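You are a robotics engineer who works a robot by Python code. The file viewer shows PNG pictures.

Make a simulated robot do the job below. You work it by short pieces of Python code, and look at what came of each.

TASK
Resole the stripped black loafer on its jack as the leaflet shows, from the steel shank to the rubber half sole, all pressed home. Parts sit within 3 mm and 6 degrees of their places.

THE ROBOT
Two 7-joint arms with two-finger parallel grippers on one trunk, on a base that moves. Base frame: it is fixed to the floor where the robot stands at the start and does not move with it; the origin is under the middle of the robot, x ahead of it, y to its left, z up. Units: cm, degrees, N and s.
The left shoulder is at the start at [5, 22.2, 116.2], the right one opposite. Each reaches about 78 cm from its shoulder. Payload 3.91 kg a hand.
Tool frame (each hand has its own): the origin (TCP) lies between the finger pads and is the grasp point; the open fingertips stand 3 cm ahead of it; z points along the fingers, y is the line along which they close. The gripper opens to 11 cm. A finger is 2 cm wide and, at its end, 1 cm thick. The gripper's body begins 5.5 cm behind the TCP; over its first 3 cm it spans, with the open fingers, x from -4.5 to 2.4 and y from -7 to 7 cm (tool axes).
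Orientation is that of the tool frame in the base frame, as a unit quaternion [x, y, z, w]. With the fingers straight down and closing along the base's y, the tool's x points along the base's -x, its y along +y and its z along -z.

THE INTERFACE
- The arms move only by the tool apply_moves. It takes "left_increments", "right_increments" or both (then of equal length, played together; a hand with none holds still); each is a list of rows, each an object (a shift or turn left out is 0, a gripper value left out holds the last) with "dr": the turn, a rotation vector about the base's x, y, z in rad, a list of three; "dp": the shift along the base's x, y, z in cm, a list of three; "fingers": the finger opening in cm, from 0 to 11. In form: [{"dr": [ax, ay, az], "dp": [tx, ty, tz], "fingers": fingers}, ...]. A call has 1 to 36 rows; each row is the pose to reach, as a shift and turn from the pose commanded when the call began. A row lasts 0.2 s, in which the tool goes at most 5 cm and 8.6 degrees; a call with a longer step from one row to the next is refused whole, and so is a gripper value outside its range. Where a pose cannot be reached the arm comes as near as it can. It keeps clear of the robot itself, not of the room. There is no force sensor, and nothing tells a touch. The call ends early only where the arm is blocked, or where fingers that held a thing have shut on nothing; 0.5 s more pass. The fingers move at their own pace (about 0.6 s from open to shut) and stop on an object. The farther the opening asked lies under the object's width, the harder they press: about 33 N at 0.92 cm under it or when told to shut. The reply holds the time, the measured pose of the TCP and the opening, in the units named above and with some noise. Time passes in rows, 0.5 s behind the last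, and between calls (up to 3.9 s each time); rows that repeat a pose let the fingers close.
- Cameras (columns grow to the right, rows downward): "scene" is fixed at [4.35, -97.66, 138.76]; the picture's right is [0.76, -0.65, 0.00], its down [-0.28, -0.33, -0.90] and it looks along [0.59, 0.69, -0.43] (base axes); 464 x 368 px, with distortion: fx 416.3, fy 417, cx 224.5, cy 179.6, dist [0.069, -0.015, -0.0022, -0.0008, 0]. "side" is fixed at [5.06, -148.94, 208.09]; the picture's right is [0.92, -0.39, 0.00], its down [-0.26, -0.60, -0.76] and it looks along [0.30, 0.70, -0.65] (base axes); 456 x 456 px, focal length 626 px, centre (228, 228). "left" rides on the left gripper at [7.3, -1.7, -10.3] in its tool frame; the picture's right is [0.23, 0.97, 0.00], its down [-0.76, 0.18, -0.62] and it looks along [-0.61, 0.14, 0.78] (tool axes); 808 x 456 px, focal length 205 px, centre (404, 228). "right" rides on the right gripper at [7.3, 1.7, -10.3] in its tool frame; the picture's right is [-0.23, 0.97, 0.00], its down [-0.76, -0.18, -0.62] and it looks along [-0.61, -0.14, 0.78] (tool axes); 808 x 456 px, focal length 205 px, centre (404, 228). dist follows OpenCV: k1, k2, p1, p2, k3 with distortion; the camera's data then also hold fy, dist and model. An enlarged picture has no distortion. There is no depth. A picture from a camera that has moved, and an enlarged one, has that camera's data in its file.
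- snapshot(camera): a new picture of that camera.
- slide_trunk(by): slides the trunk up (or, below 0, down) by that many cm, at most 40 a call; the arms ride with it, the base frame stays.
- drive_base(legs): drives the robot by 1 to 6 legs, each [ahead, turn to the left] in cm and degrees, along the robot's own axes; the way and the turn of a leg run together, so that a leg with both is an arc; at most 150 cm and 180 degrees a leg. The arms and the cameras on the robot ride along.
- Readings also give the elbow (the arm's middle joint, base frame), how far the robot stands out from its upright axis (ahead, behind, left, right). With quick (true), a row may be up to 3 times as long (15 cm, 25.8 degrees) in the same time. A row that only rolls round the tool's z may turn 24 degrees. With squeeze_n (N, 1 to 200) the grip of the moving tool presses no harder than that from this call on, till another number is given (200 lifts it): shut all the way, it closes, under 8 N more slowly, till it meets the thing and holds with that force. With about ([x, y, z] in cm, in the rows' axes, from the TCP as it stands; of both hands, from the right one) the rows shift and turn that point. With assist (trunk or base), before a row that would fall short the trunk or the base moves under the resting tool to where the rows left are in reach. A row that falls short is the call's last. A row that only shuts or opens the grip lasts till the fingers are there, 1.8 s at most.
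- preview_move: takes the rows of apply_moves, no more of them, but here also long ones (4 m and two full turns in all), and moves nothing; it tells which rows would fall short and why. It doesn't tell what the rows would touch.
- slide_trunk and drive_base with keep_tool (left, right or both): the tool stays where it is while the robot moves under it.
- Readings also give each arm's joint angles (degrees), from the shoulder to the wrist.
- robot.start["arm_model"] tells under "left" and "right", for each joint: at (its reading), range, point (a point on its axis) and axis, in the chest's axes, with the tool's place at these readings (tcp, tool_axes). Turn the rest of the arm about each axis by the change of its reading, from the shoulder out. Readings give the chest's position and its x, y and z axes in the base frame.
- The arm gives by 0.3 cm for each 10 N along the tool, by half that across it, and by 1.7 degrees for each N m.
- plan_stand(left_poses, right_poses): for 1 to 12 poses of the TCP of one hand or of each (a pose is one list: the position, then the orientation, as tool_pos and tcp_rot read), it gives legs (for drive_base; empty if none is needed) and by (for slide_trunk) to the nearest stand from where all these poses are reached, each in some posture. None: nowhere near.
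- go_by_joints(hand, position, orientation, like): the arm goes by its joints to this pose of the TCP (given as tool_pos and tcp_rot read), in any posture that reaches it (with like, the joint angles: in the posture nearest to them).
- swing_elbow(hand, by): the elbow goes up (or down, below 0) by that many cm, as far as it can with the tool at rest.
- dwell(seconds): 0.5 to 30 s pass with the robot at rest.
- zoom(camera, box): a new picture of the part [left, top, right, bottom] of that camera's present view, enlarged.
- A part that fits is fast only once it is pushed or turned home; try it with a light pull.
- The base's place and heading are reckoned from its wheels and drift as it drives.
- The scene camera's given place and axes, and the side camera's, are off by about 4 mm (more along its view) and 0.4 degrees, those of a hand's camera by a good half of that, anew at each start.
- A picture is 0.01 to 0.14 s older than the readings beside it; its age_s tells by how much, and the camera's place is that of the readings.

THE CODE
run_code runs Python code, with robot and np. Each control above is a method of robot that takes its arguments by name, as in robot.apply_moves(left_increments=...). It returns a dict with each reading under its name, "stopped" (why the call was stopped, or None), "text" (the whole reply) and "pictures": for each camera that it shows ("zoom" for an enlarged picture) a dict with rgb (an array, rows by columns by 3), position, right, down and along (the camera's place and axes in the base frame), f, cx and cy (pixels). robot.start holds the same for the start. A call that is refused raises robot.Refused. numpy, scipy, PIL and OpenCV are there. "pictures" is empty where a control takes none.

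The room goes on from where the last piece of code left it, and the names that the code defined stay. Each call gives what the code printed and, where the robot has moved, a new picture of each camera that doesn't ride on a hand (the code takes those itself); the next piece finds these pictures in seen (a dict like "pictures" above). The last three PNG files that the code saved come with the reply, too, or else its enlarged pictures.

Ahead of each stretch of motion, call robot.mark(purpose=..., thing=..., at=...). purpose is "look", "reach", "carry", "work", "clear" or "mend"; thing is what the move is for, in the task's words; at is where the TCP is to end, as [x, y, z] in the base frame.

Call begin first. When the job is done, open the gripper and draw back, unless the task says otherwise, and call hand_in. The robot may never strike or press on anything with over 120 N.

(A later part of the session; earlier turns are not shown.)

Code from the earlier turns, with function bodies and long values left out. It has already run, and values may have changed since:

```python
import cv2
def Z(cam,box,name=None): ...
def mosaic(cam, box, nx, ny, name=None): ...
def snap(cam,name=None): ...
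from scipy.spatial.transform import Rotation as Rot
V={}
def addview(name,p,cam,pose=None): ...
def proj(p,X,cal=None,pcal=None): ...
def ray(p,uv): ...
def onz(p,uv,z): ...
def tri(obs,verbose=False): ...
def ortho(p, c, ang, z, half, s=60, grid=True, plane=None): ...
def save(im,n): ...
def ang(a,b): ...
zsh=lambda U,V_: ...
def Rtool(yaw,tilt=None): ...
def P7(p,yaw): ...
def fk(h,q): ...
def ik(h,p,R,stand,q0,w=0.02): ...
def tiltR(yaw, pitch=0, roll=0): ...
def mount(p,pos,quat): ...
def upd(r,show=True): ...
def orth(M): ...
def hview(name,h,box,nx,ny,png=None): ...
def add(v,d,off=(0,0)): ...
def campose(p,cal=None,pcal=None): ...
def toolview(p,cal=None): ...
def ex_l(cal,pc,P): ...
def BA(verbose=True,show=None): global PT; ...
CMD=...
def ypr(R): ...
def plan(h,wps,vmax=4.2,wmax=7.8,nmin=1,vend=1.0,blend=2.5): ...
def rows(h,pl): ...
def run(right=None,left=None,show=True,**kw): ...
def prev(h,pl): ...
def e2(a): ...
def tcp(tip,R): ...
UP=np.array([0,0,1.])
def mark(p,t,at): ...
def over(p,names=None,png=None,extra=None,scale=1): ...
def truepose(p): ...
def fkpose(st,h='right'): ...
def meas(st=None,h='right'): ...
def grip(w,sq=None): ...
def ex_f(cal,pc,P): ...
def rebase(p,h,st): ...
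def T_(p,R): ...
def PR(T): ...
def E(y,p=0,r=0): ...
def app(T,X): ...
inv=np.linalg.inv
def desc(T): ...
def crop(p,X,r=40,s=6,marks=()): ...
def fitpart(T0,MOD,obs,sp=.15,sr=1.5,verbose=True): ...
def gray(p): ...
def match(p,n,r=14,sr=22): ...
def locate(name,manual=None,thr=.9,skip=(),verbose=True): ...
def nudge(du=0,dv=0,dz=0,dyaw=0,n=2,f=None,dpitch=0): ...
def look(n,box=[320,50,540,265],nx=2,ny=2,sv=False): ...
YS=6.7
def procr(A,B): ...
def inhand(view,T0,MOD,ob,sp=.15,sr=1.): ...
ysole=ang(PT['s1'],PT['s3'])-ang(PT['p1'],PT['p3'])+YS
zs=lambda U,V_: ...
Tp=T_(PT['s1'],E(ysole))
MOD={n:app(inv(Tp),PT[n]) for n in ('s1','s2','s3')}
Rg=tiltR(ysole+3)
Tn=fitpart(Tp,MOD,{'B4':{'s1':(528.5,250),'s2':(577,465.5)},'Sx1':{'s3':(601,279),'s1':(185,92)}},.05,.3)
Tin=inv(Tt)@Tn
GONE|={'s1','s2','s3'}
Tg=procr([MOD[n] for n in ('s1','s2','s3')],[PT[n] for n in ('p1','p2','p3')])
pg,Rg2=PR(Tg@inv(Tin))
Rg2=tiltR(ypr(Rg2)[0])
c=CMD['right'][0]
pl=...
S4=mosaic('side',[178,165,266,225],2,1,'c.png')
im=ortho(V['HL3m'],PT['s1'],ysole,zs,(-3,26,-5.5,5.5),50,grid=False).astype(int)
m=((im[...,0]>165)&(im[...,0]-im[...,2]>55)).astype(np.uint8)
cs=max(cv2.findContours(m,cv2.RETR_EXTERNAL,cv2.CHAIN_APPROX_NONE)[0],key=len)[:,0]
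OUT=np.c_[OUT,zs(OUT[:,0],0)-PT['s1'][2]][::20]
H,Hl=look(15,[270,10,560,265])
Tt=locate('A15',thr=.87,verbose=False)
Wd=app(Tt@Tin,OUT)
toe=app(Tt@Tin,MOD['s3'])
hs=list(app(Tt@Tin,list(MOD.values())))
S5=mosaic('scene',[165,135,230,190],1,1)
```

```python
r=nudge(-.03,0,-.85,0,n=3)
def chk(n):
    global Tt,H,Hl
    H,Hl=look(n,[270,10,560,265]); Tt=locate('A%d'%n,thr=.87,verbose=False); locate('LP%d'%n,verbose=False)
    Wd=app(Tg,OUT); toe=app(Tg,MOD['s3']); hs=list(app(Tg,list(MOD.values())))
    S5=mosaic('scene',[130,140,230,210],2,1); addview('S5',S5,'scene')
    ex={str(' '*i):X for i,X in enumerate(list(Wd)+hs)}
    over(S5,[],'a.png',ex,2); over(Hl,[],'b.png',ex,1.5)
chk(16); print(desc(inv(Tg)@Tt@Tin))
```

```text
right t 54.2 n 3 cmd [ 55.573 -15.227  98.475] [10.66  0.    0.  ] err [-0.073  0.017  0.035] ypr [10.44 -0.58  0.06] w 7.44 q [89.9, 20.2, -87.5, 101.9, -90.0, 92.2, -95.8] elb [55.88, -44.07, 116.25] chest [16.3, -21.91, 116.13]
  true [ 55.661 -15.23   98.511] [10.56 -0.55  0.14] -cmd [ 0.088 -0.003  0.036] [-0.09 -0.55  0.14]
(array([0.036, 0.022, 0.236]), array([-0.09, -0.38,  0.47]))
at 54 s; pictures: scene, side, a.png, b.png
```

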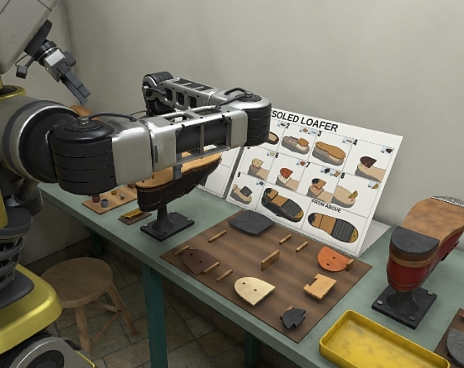

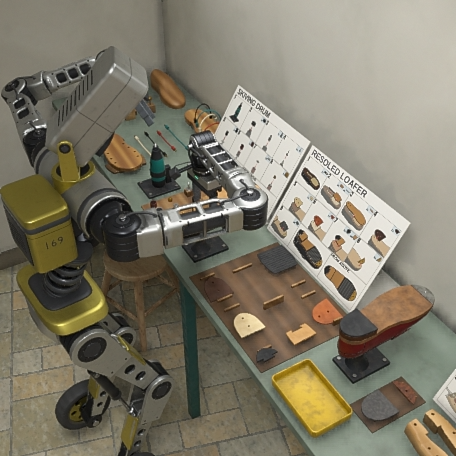

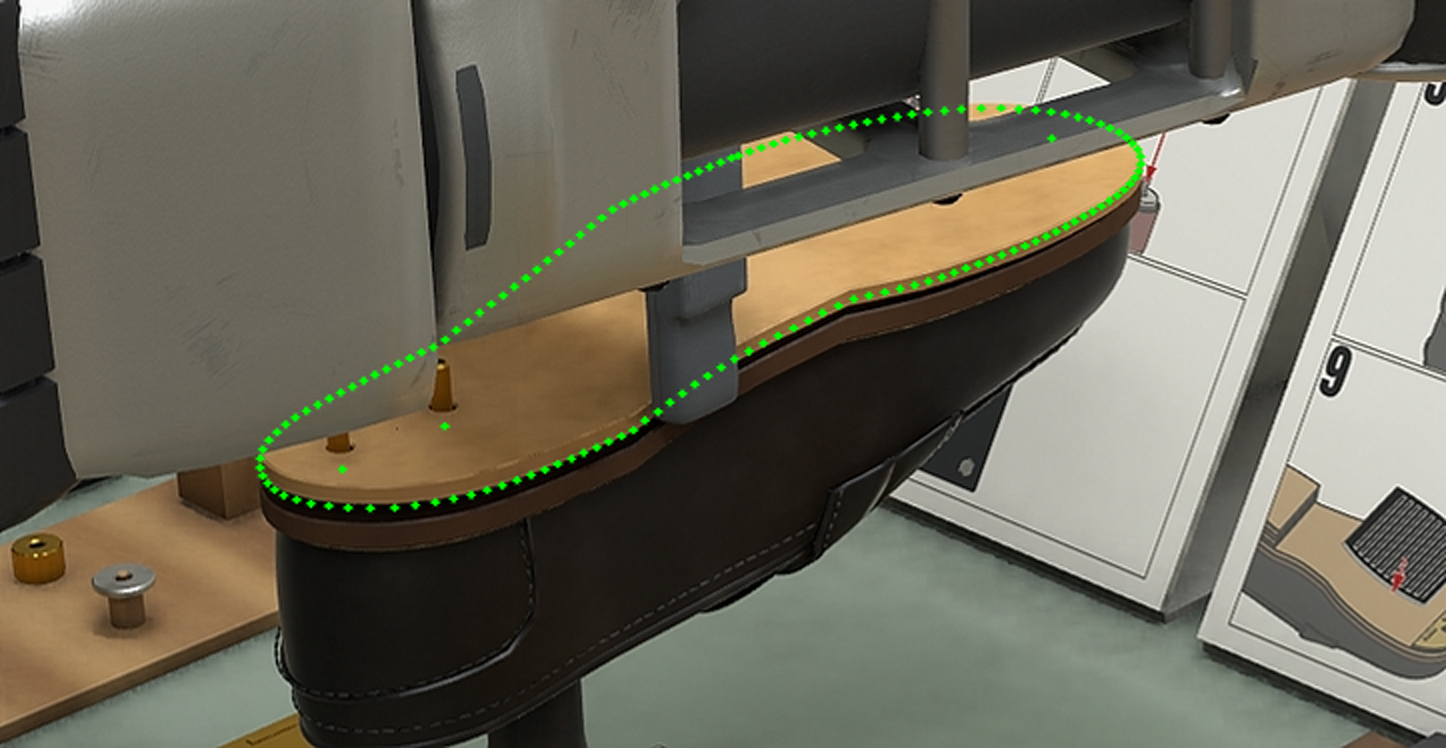

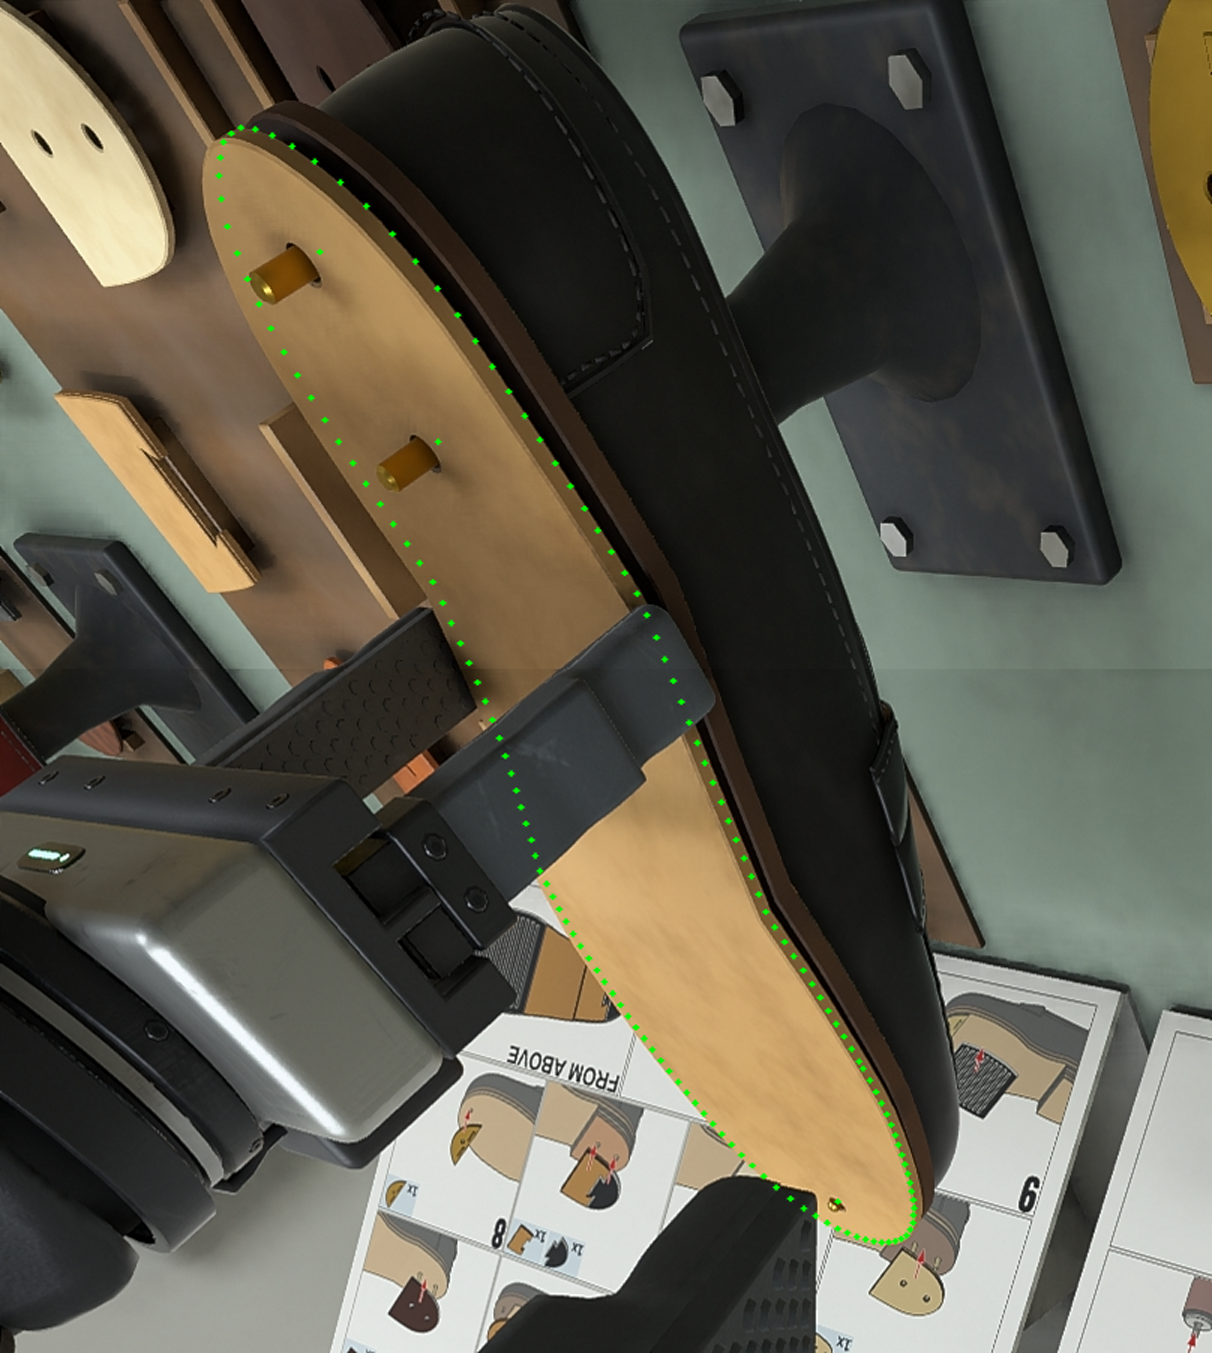

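```python
r=grip(8.4)
chk(17)
```

```text
grip 54.8 None 8.44 err [ 0.038  0.017 -0.154]
  true [ 55.72  -15.22   98.397] [10.58 -0.13 -0.29] -cmd [ 0.146  0.007 -0.078] [-0.08 -0.13 -0.29]
at 55 s; pictures: scene, side, a.png, b.png
```

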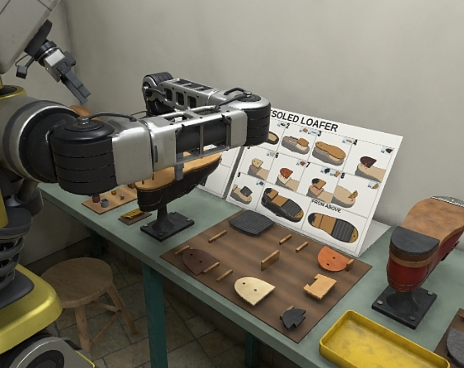

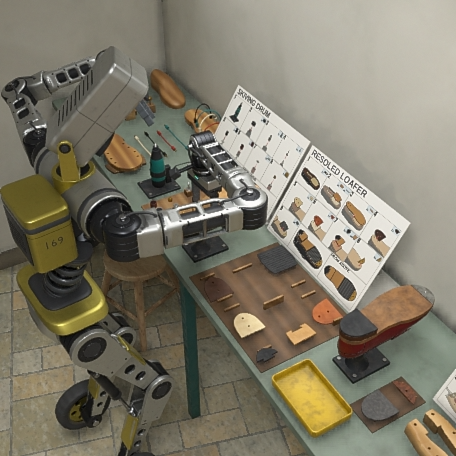

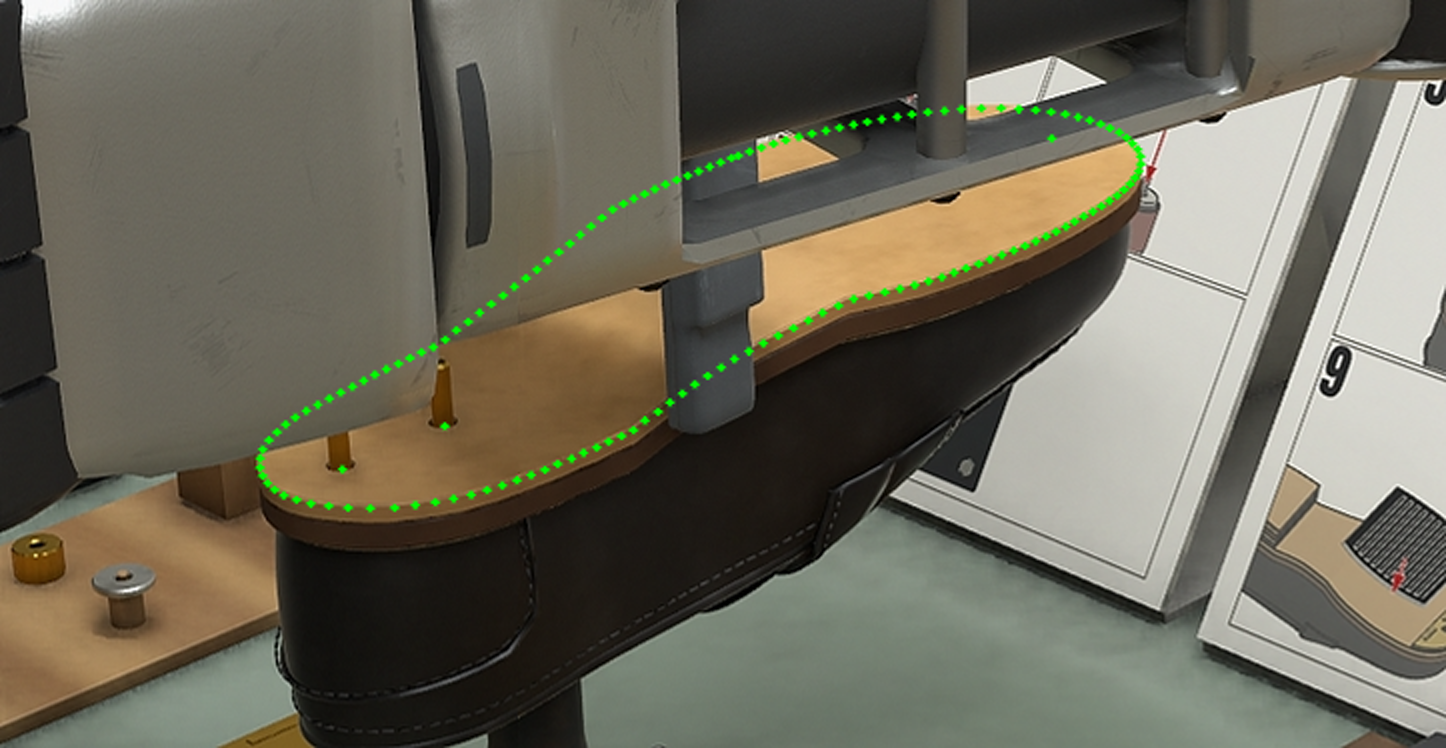

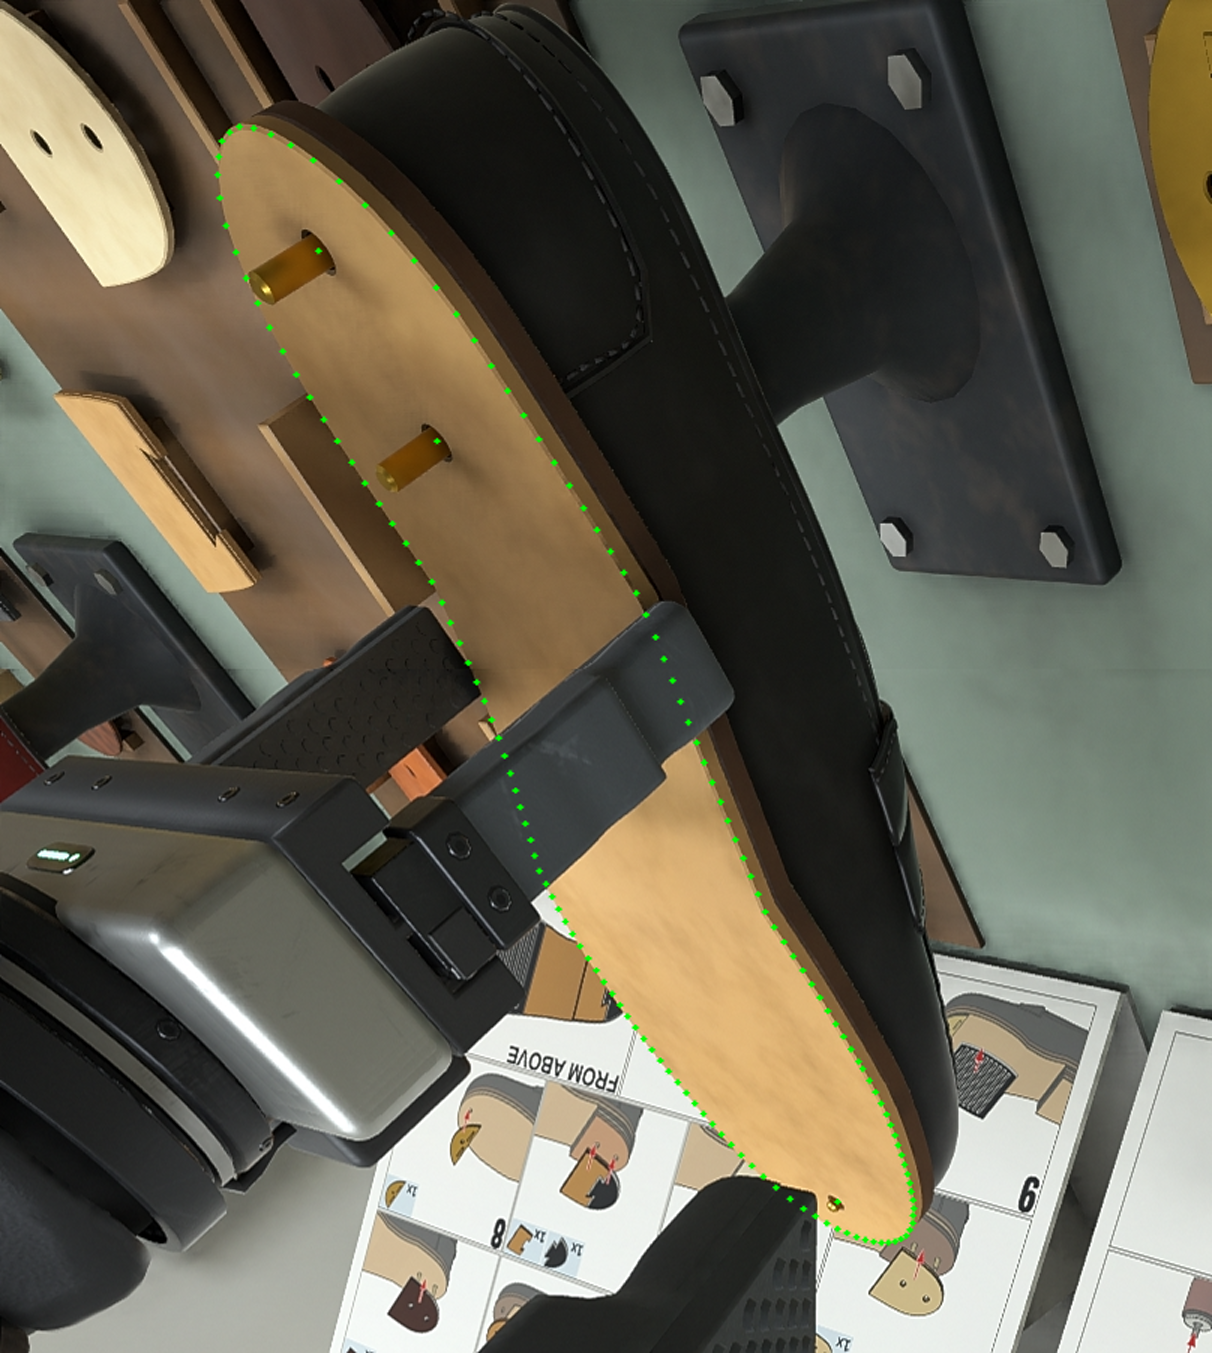

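```python
SH=Tg.copy(); SH[2,3]=0   # shoe frame: origin under rear pin
def S_(u,v,z): return app(SH,[u,v,z])
def press(tip,R,depth,f,via=None,h=1.0):
    p=np.array(tip)+UP*3
    pl=plan('right',(via or [])+[(p+UP*h,R,f)],vend=2.,blend=1.)
    return pl+[(p+UP*z,R,f) for z in (h*.35,-depth*.2,-depth*.65,-depth)]
def shots(tag):
    a=mosaic('scene',[130,140,230,210],2,1); addview('Sc'+tag,a,'scene'); return a
B0=shots('a')
Rp=tiltR(YS); c=CMD['right'][0].copy()
mark('work','leather outsole',S_(15.5,0,99.9))
r=run(right=press(S_(15.5,0,96.95),Rp,1.15,3.0,via=[(c+UP*2.4,CMD['right'][1],8.4),(S_(12,0,101.6),Rp,3.0)]))
H,Hl=look(18,[270,10,560,265]); Tt=locate('A18',thr=.87)
B1=shots('b')
save(cv2.resize(np.vstack([B0['rgb'][:300,100:620],B1['rgb'][:300,100:620]]),None,fx=2.8,fy=2.8,interpolation=cv2.INTER_CUBIC),'a.png')
save(np.hstack([V['LP17']['rgb'],Hl['rgb']]),'b.png')
```

```text
right t 56.8 n 9 cmd [ 63.978 -14.549  98.8  ] [6.7 0.  0. ] err [-0.058  0.199  1.14 ] ypr [ 6.88 -0.35  0.09] w 3.03 q [91.2, 16.2, -86.7, 81.0, -89.8, 93.6, -109.0] elb [55.97, -42.1, 116.91] chest [16.09, -21.86, 116.3]
A18 [-0.047  0.043  0.034] [-0.024 -0.001  0.012] {'tpF': 0.6, 'tbFR': 0.4, 'tbFL': 1.4, 'dbFR': 0.8, 'dk': 1.5, 'ds': 1.3, 'f2': 0.8, 'f4': 2.0, 'fj': 0.8, 'f3': 1.2}
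  true [ 63.983 -14.392  99.986] [ 6.85 -0.42  0.09] -cmd [0.005 0.157 1.186] [ 0.15 -0.42  0.09]
at 57 s; pictures: scene, side, a.png, b.png
```

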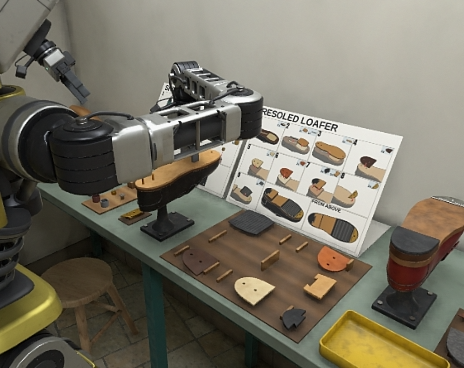

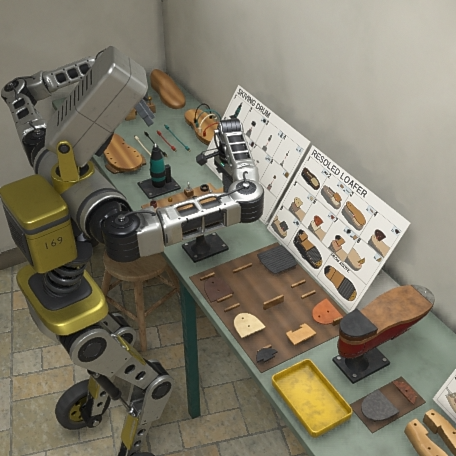

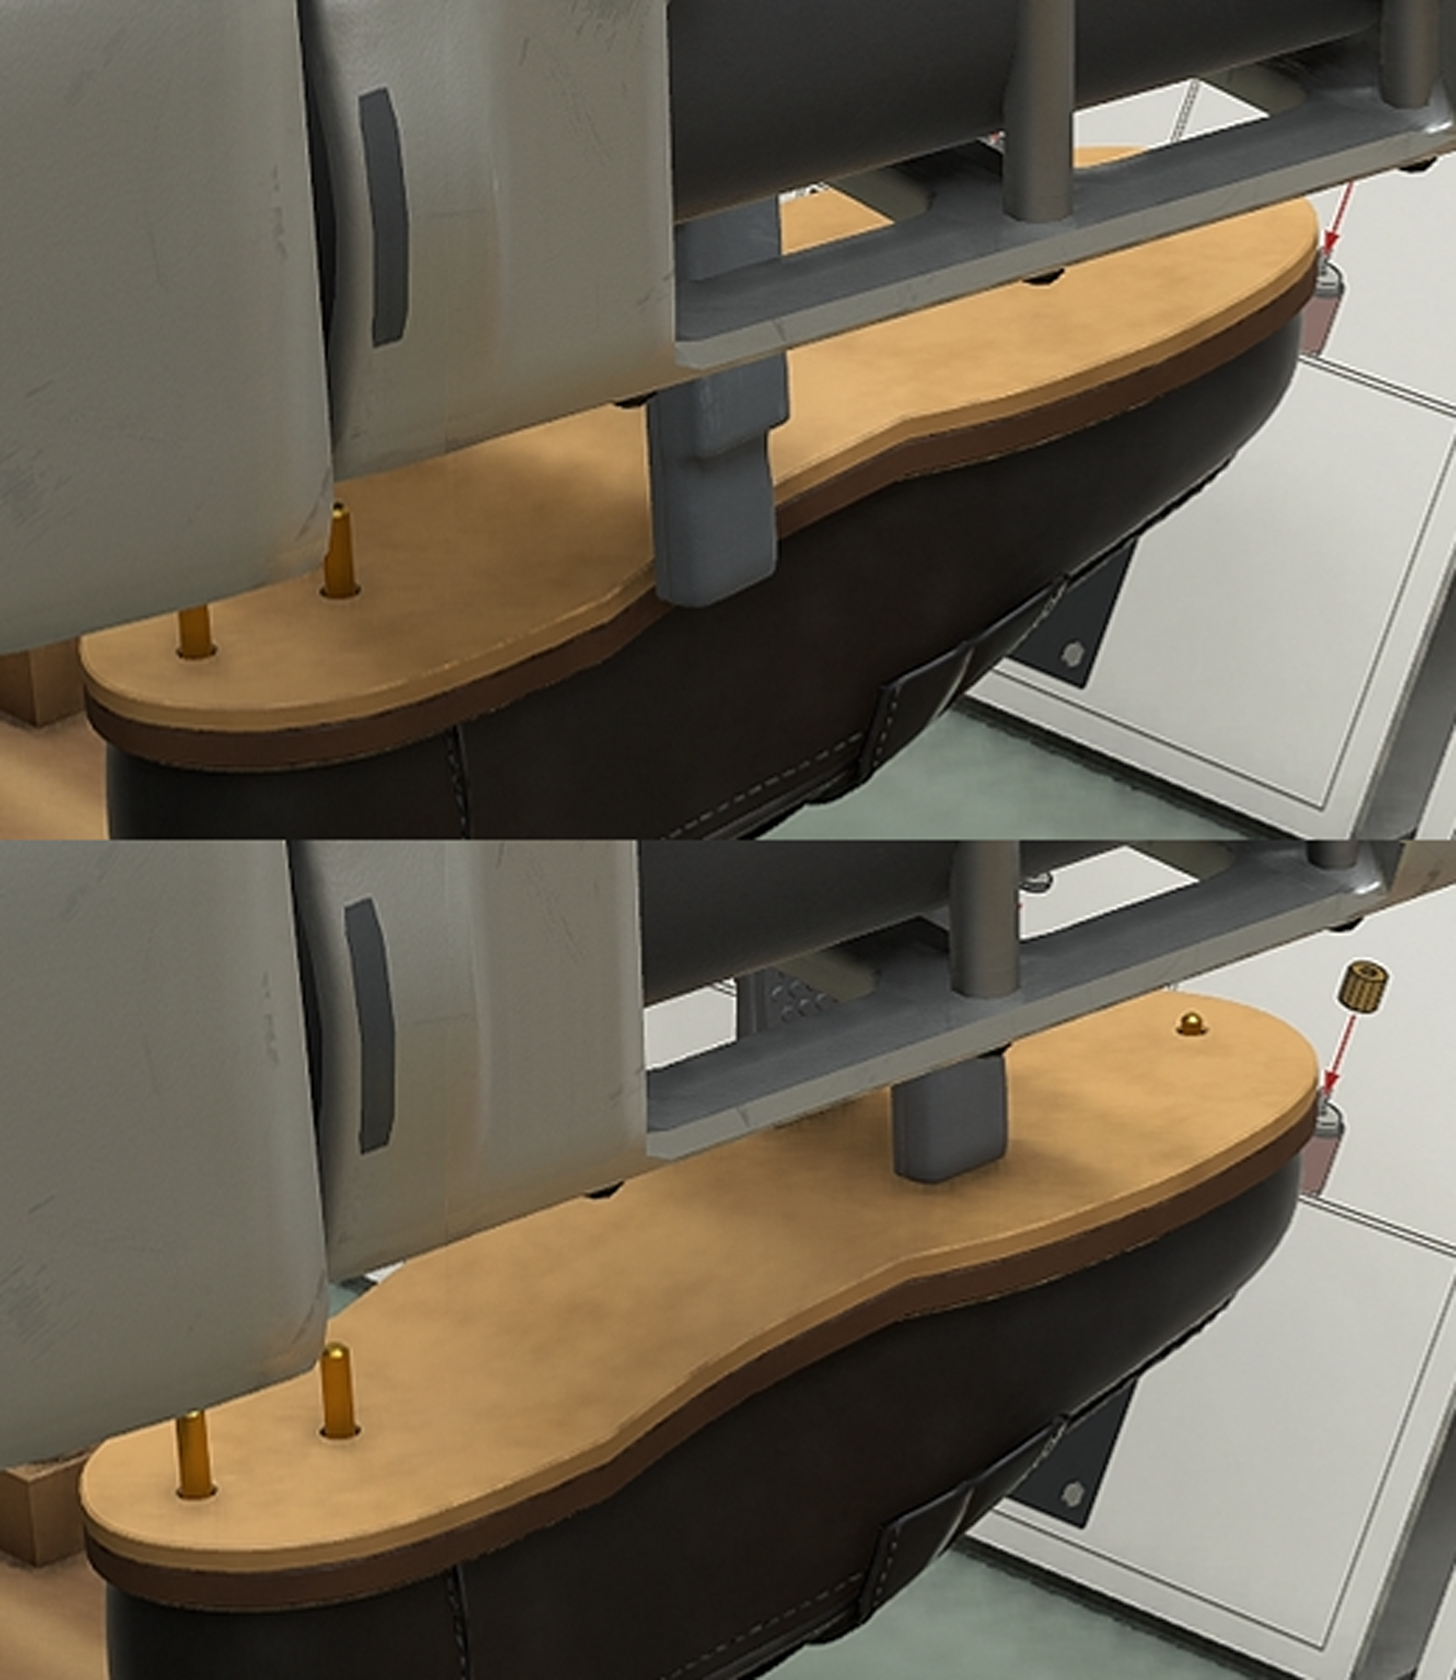

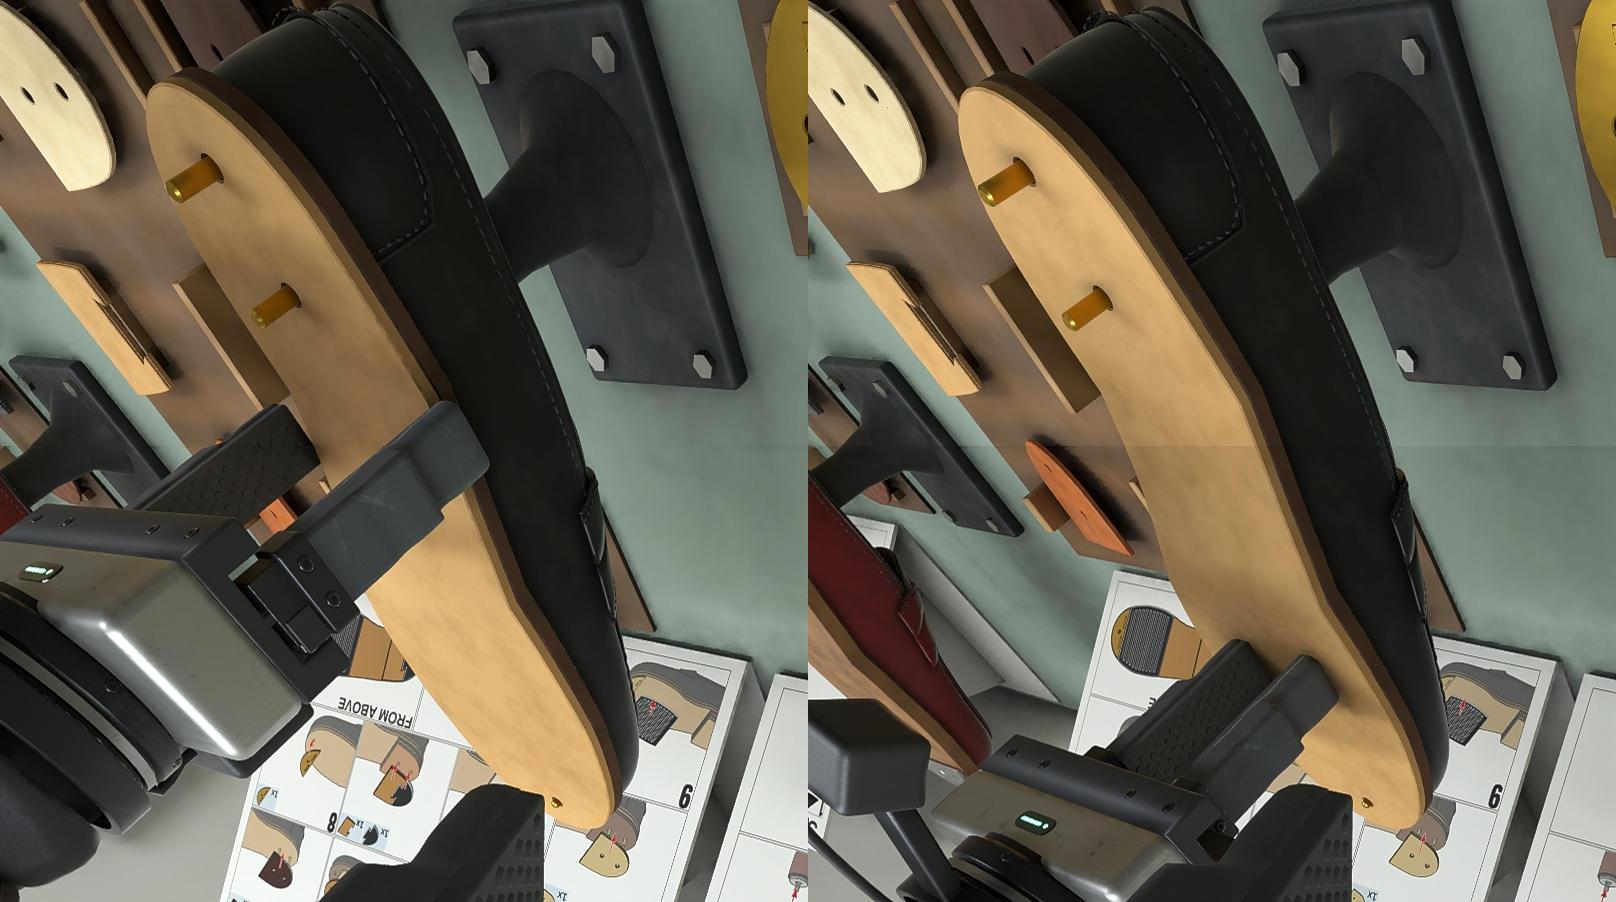

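```python
c=CMD['right'][0].copy()
mark('work','leather outsole',S_(2.8,0,98.4))
r=run(right=press(S_(2.8,0.05,95.38),Rp,1.15,3.0,via=[(c+UP*2.6,Rp,3.),(S_(6,0,101.),Rp,3.0)]))
c=CMD['right'][0].copy(); Rq=tiltR(YS+4); q=S_(4.6,.17,98.08)
r=run(right=plan('right',[(c+UP*2.0,Rp,3.),(q+UP*1.3,Rq,8.5)],nmin=5,vend=2,blend=.6)+[(q+UP*1.1,Rq,8.5),(q+UP*.5,Rq,8.5),(q,Rq,8.5)])
r=grip(0,4)
H,Hl=look(19,[270,10,560,265]); Tt=locate('A19',thr=.87,verbose=False); B0=shots('a')
r=nudge(dz=.4,n=2)
H,Hl=look(20,[270,10,560,265]); Tt=locate('A20',thr=.87,verbose=False); B1=shots('b')
save(cv2.resize(np.vstack([B0['rgb'][:300,100:620],B1['rgb'][:300,100:620]]),None,fx=2.8,fy=2.8,interpolation=cv2.INTER_CUBIC),'a.png')
save(np.hstack([V['LP19']['rgb'],Hl['rgb']]),'b.png')
```

```text
right t 59.1 n 10 cmd [ 51.359 -15.982  97.23 ] [6.7 0.  0. ] err [-0.139  0.002  1.09 ] ypr [ 7.   -0.34 -0.02] w 3.04 q [90.2, 20.6, -88.1, 110.7, -89.4, 91.8, -83.8] elb [55.92, -44.4, 116.4] chest [16.11, -21.89, 116.27]
right t 61.1 n 8 cmd [ 53.133 -15.652  98.08 ] [10.7  0.   0. ] err [-0.013  0.082  0.01 ] ypr [10.67  0.11  0.01] w 8.47 q [89.8, 20.5, -88.1, 106.9, -89.6, 91.8, -91.3] elb [55.64, -44.44, 116.29] chest [16.33, -21.89, 116.3]
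grip 62.9 None 7.27 err [0.039 0.081 0.06 ]
  true [ 53.188 -15.579  98.107] [10.74  0.09  0.05] -cmd [0.055 0.073 0.027] [0.04 0.09 0.05]
right t 63.8 n 2 cmd [ 53.133 -15.652  98.48 ] [10.7  0.   0. ] err [ 0.047  0.072 -0.06 ] ypr [10.67  0.11  0.01] w 7.27 q [90.1, 20.5, -87.7, 106.9, -89.1, 92.2, -91.2] elb [55.98, -44.28, 116.06] chest [16.34, -21.89, 116.3]
  true [ 53.149 -15.591  98.467] [10.68  0.12  0.03] -cmd [ 0.016  0.062 -0.013] [-0.02  0.12  0.03]
at 64 s; pictures: scene, side, a.png, b.png
```

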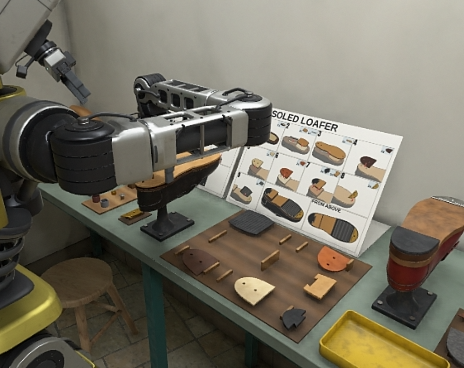

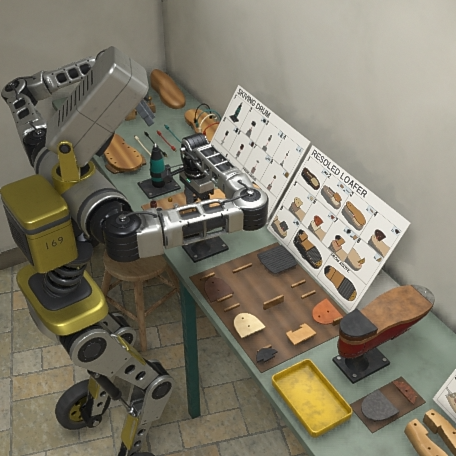

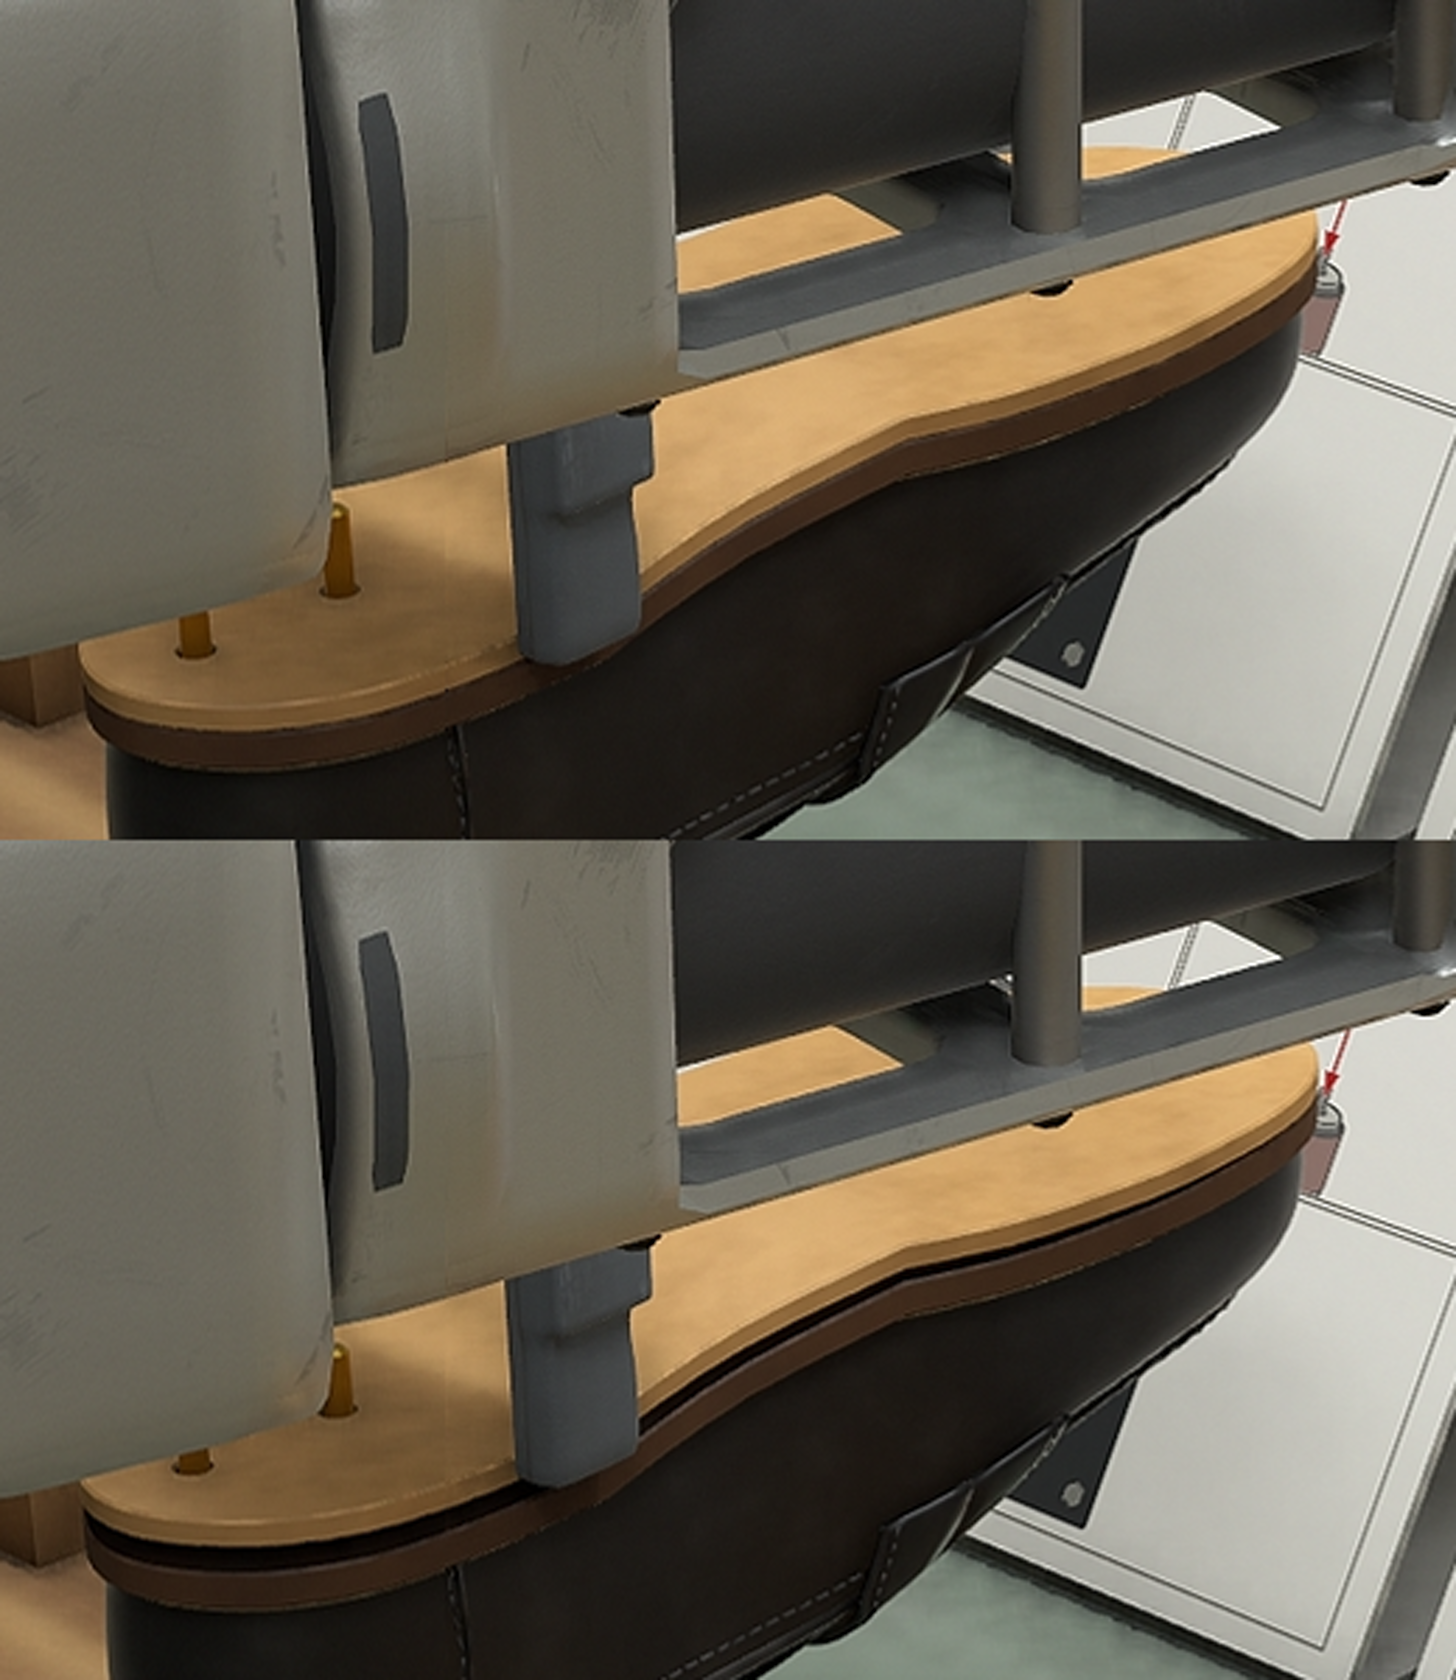

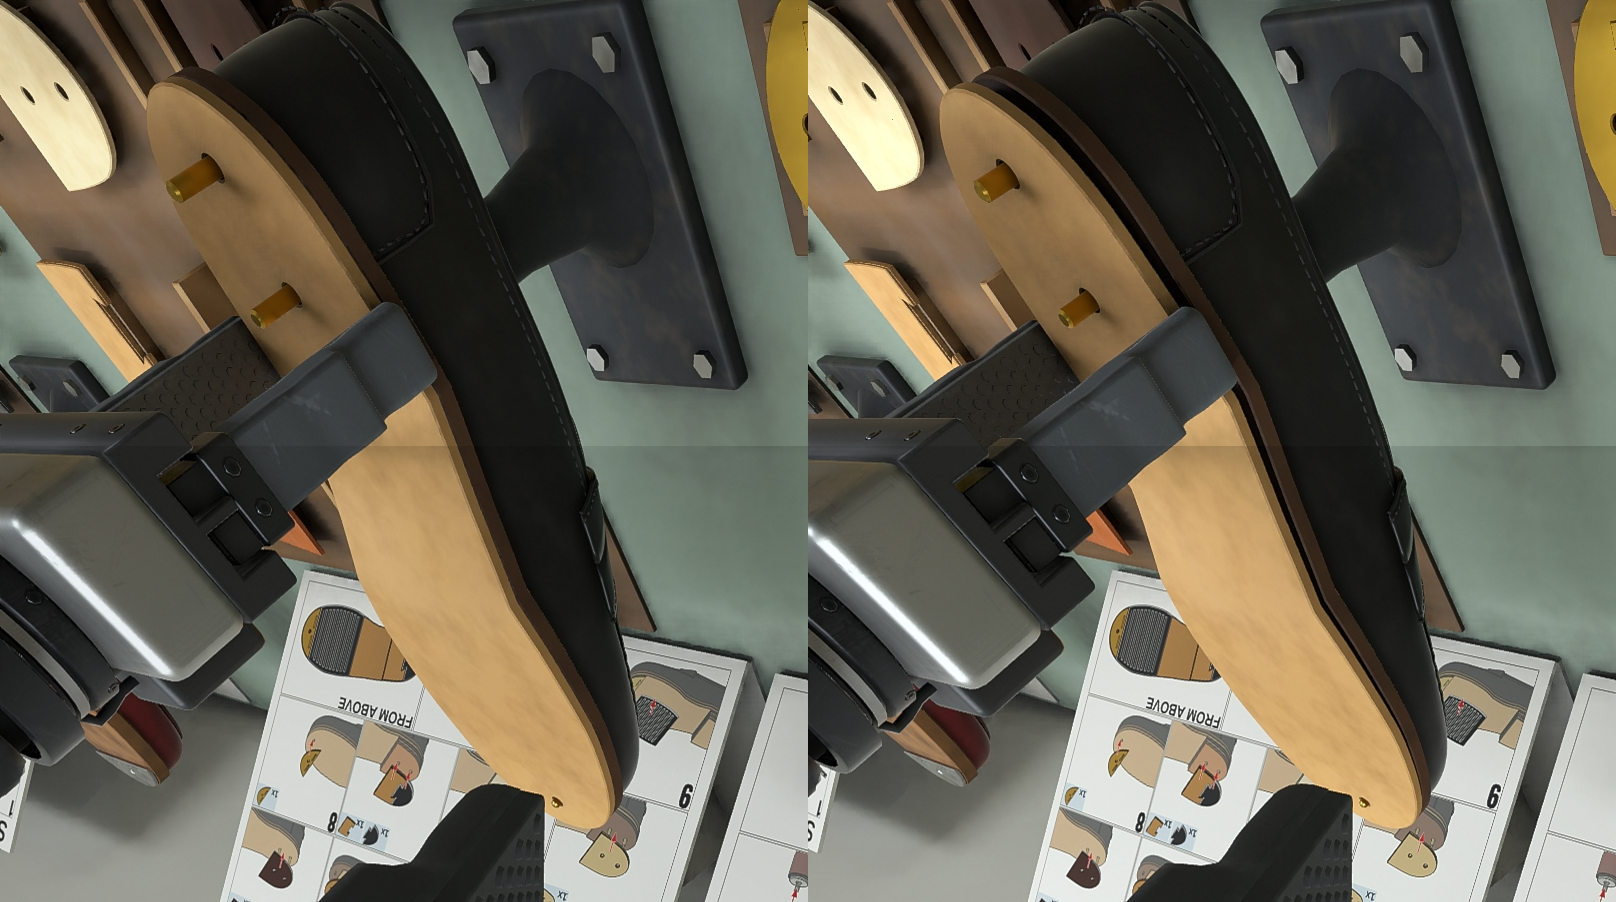

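```python
mark('work','leather outsole',CMD['right'][0]+UP*2.3)
r=grip(0,35)
c=CMD['right'][0].copy(); Rq2=Rot.from_rotvec(np.radians(-.8)*e2(YS+90))*Rq
r=run(right=plan('right',[(c+UP*2.4-.04*e2(YS),Rq2)],nmin=5))
H,Hl=look(21,[270,10,560,265]); Tt=locate('A21',thr=.87,verbose=False); locate('LP21',verbose=False); B1=shots('b')
save(np.hstack([V[v]['rgb'][180:540,450:660] for v in ('A17','A19','A20','A21')]).repeat(2,0).repeat(2,1),'a.png')
save(Hl['rgb'],'b.png'); save(cv2.resize(B1['rgb'],None,fx=2,fy=2,interpolation=cv2.INTER_CUBIC),'c.png')
```

```text
grip 64.2 None 7.21 err [ 0.027  0.083 -0.011]
right t 65.5 n 5 cmd [ 53.093 -15.657 100.88 ] [10.7  -0.8  -0.06] err [0.017 0.137 0.03 ] ypr [10.78 -1.03 -0.1 ] w 7.22 q [92.7, 20.3, -85.8, 107.2, -87.0, 94.4, -90.7] elb [55.8, -44.34, 117.74] chest [16.32, -21.89, 116.3]
  true [ 53.148 -15.594 100.99 ] [10.77 -1.05 -0.16] -cmd [0.055 0.063 0.11 ] [ 0.07 -0.25 -0.1 ]
at 66 s; pictures: scene, side, a.png, b.png, c.png
```

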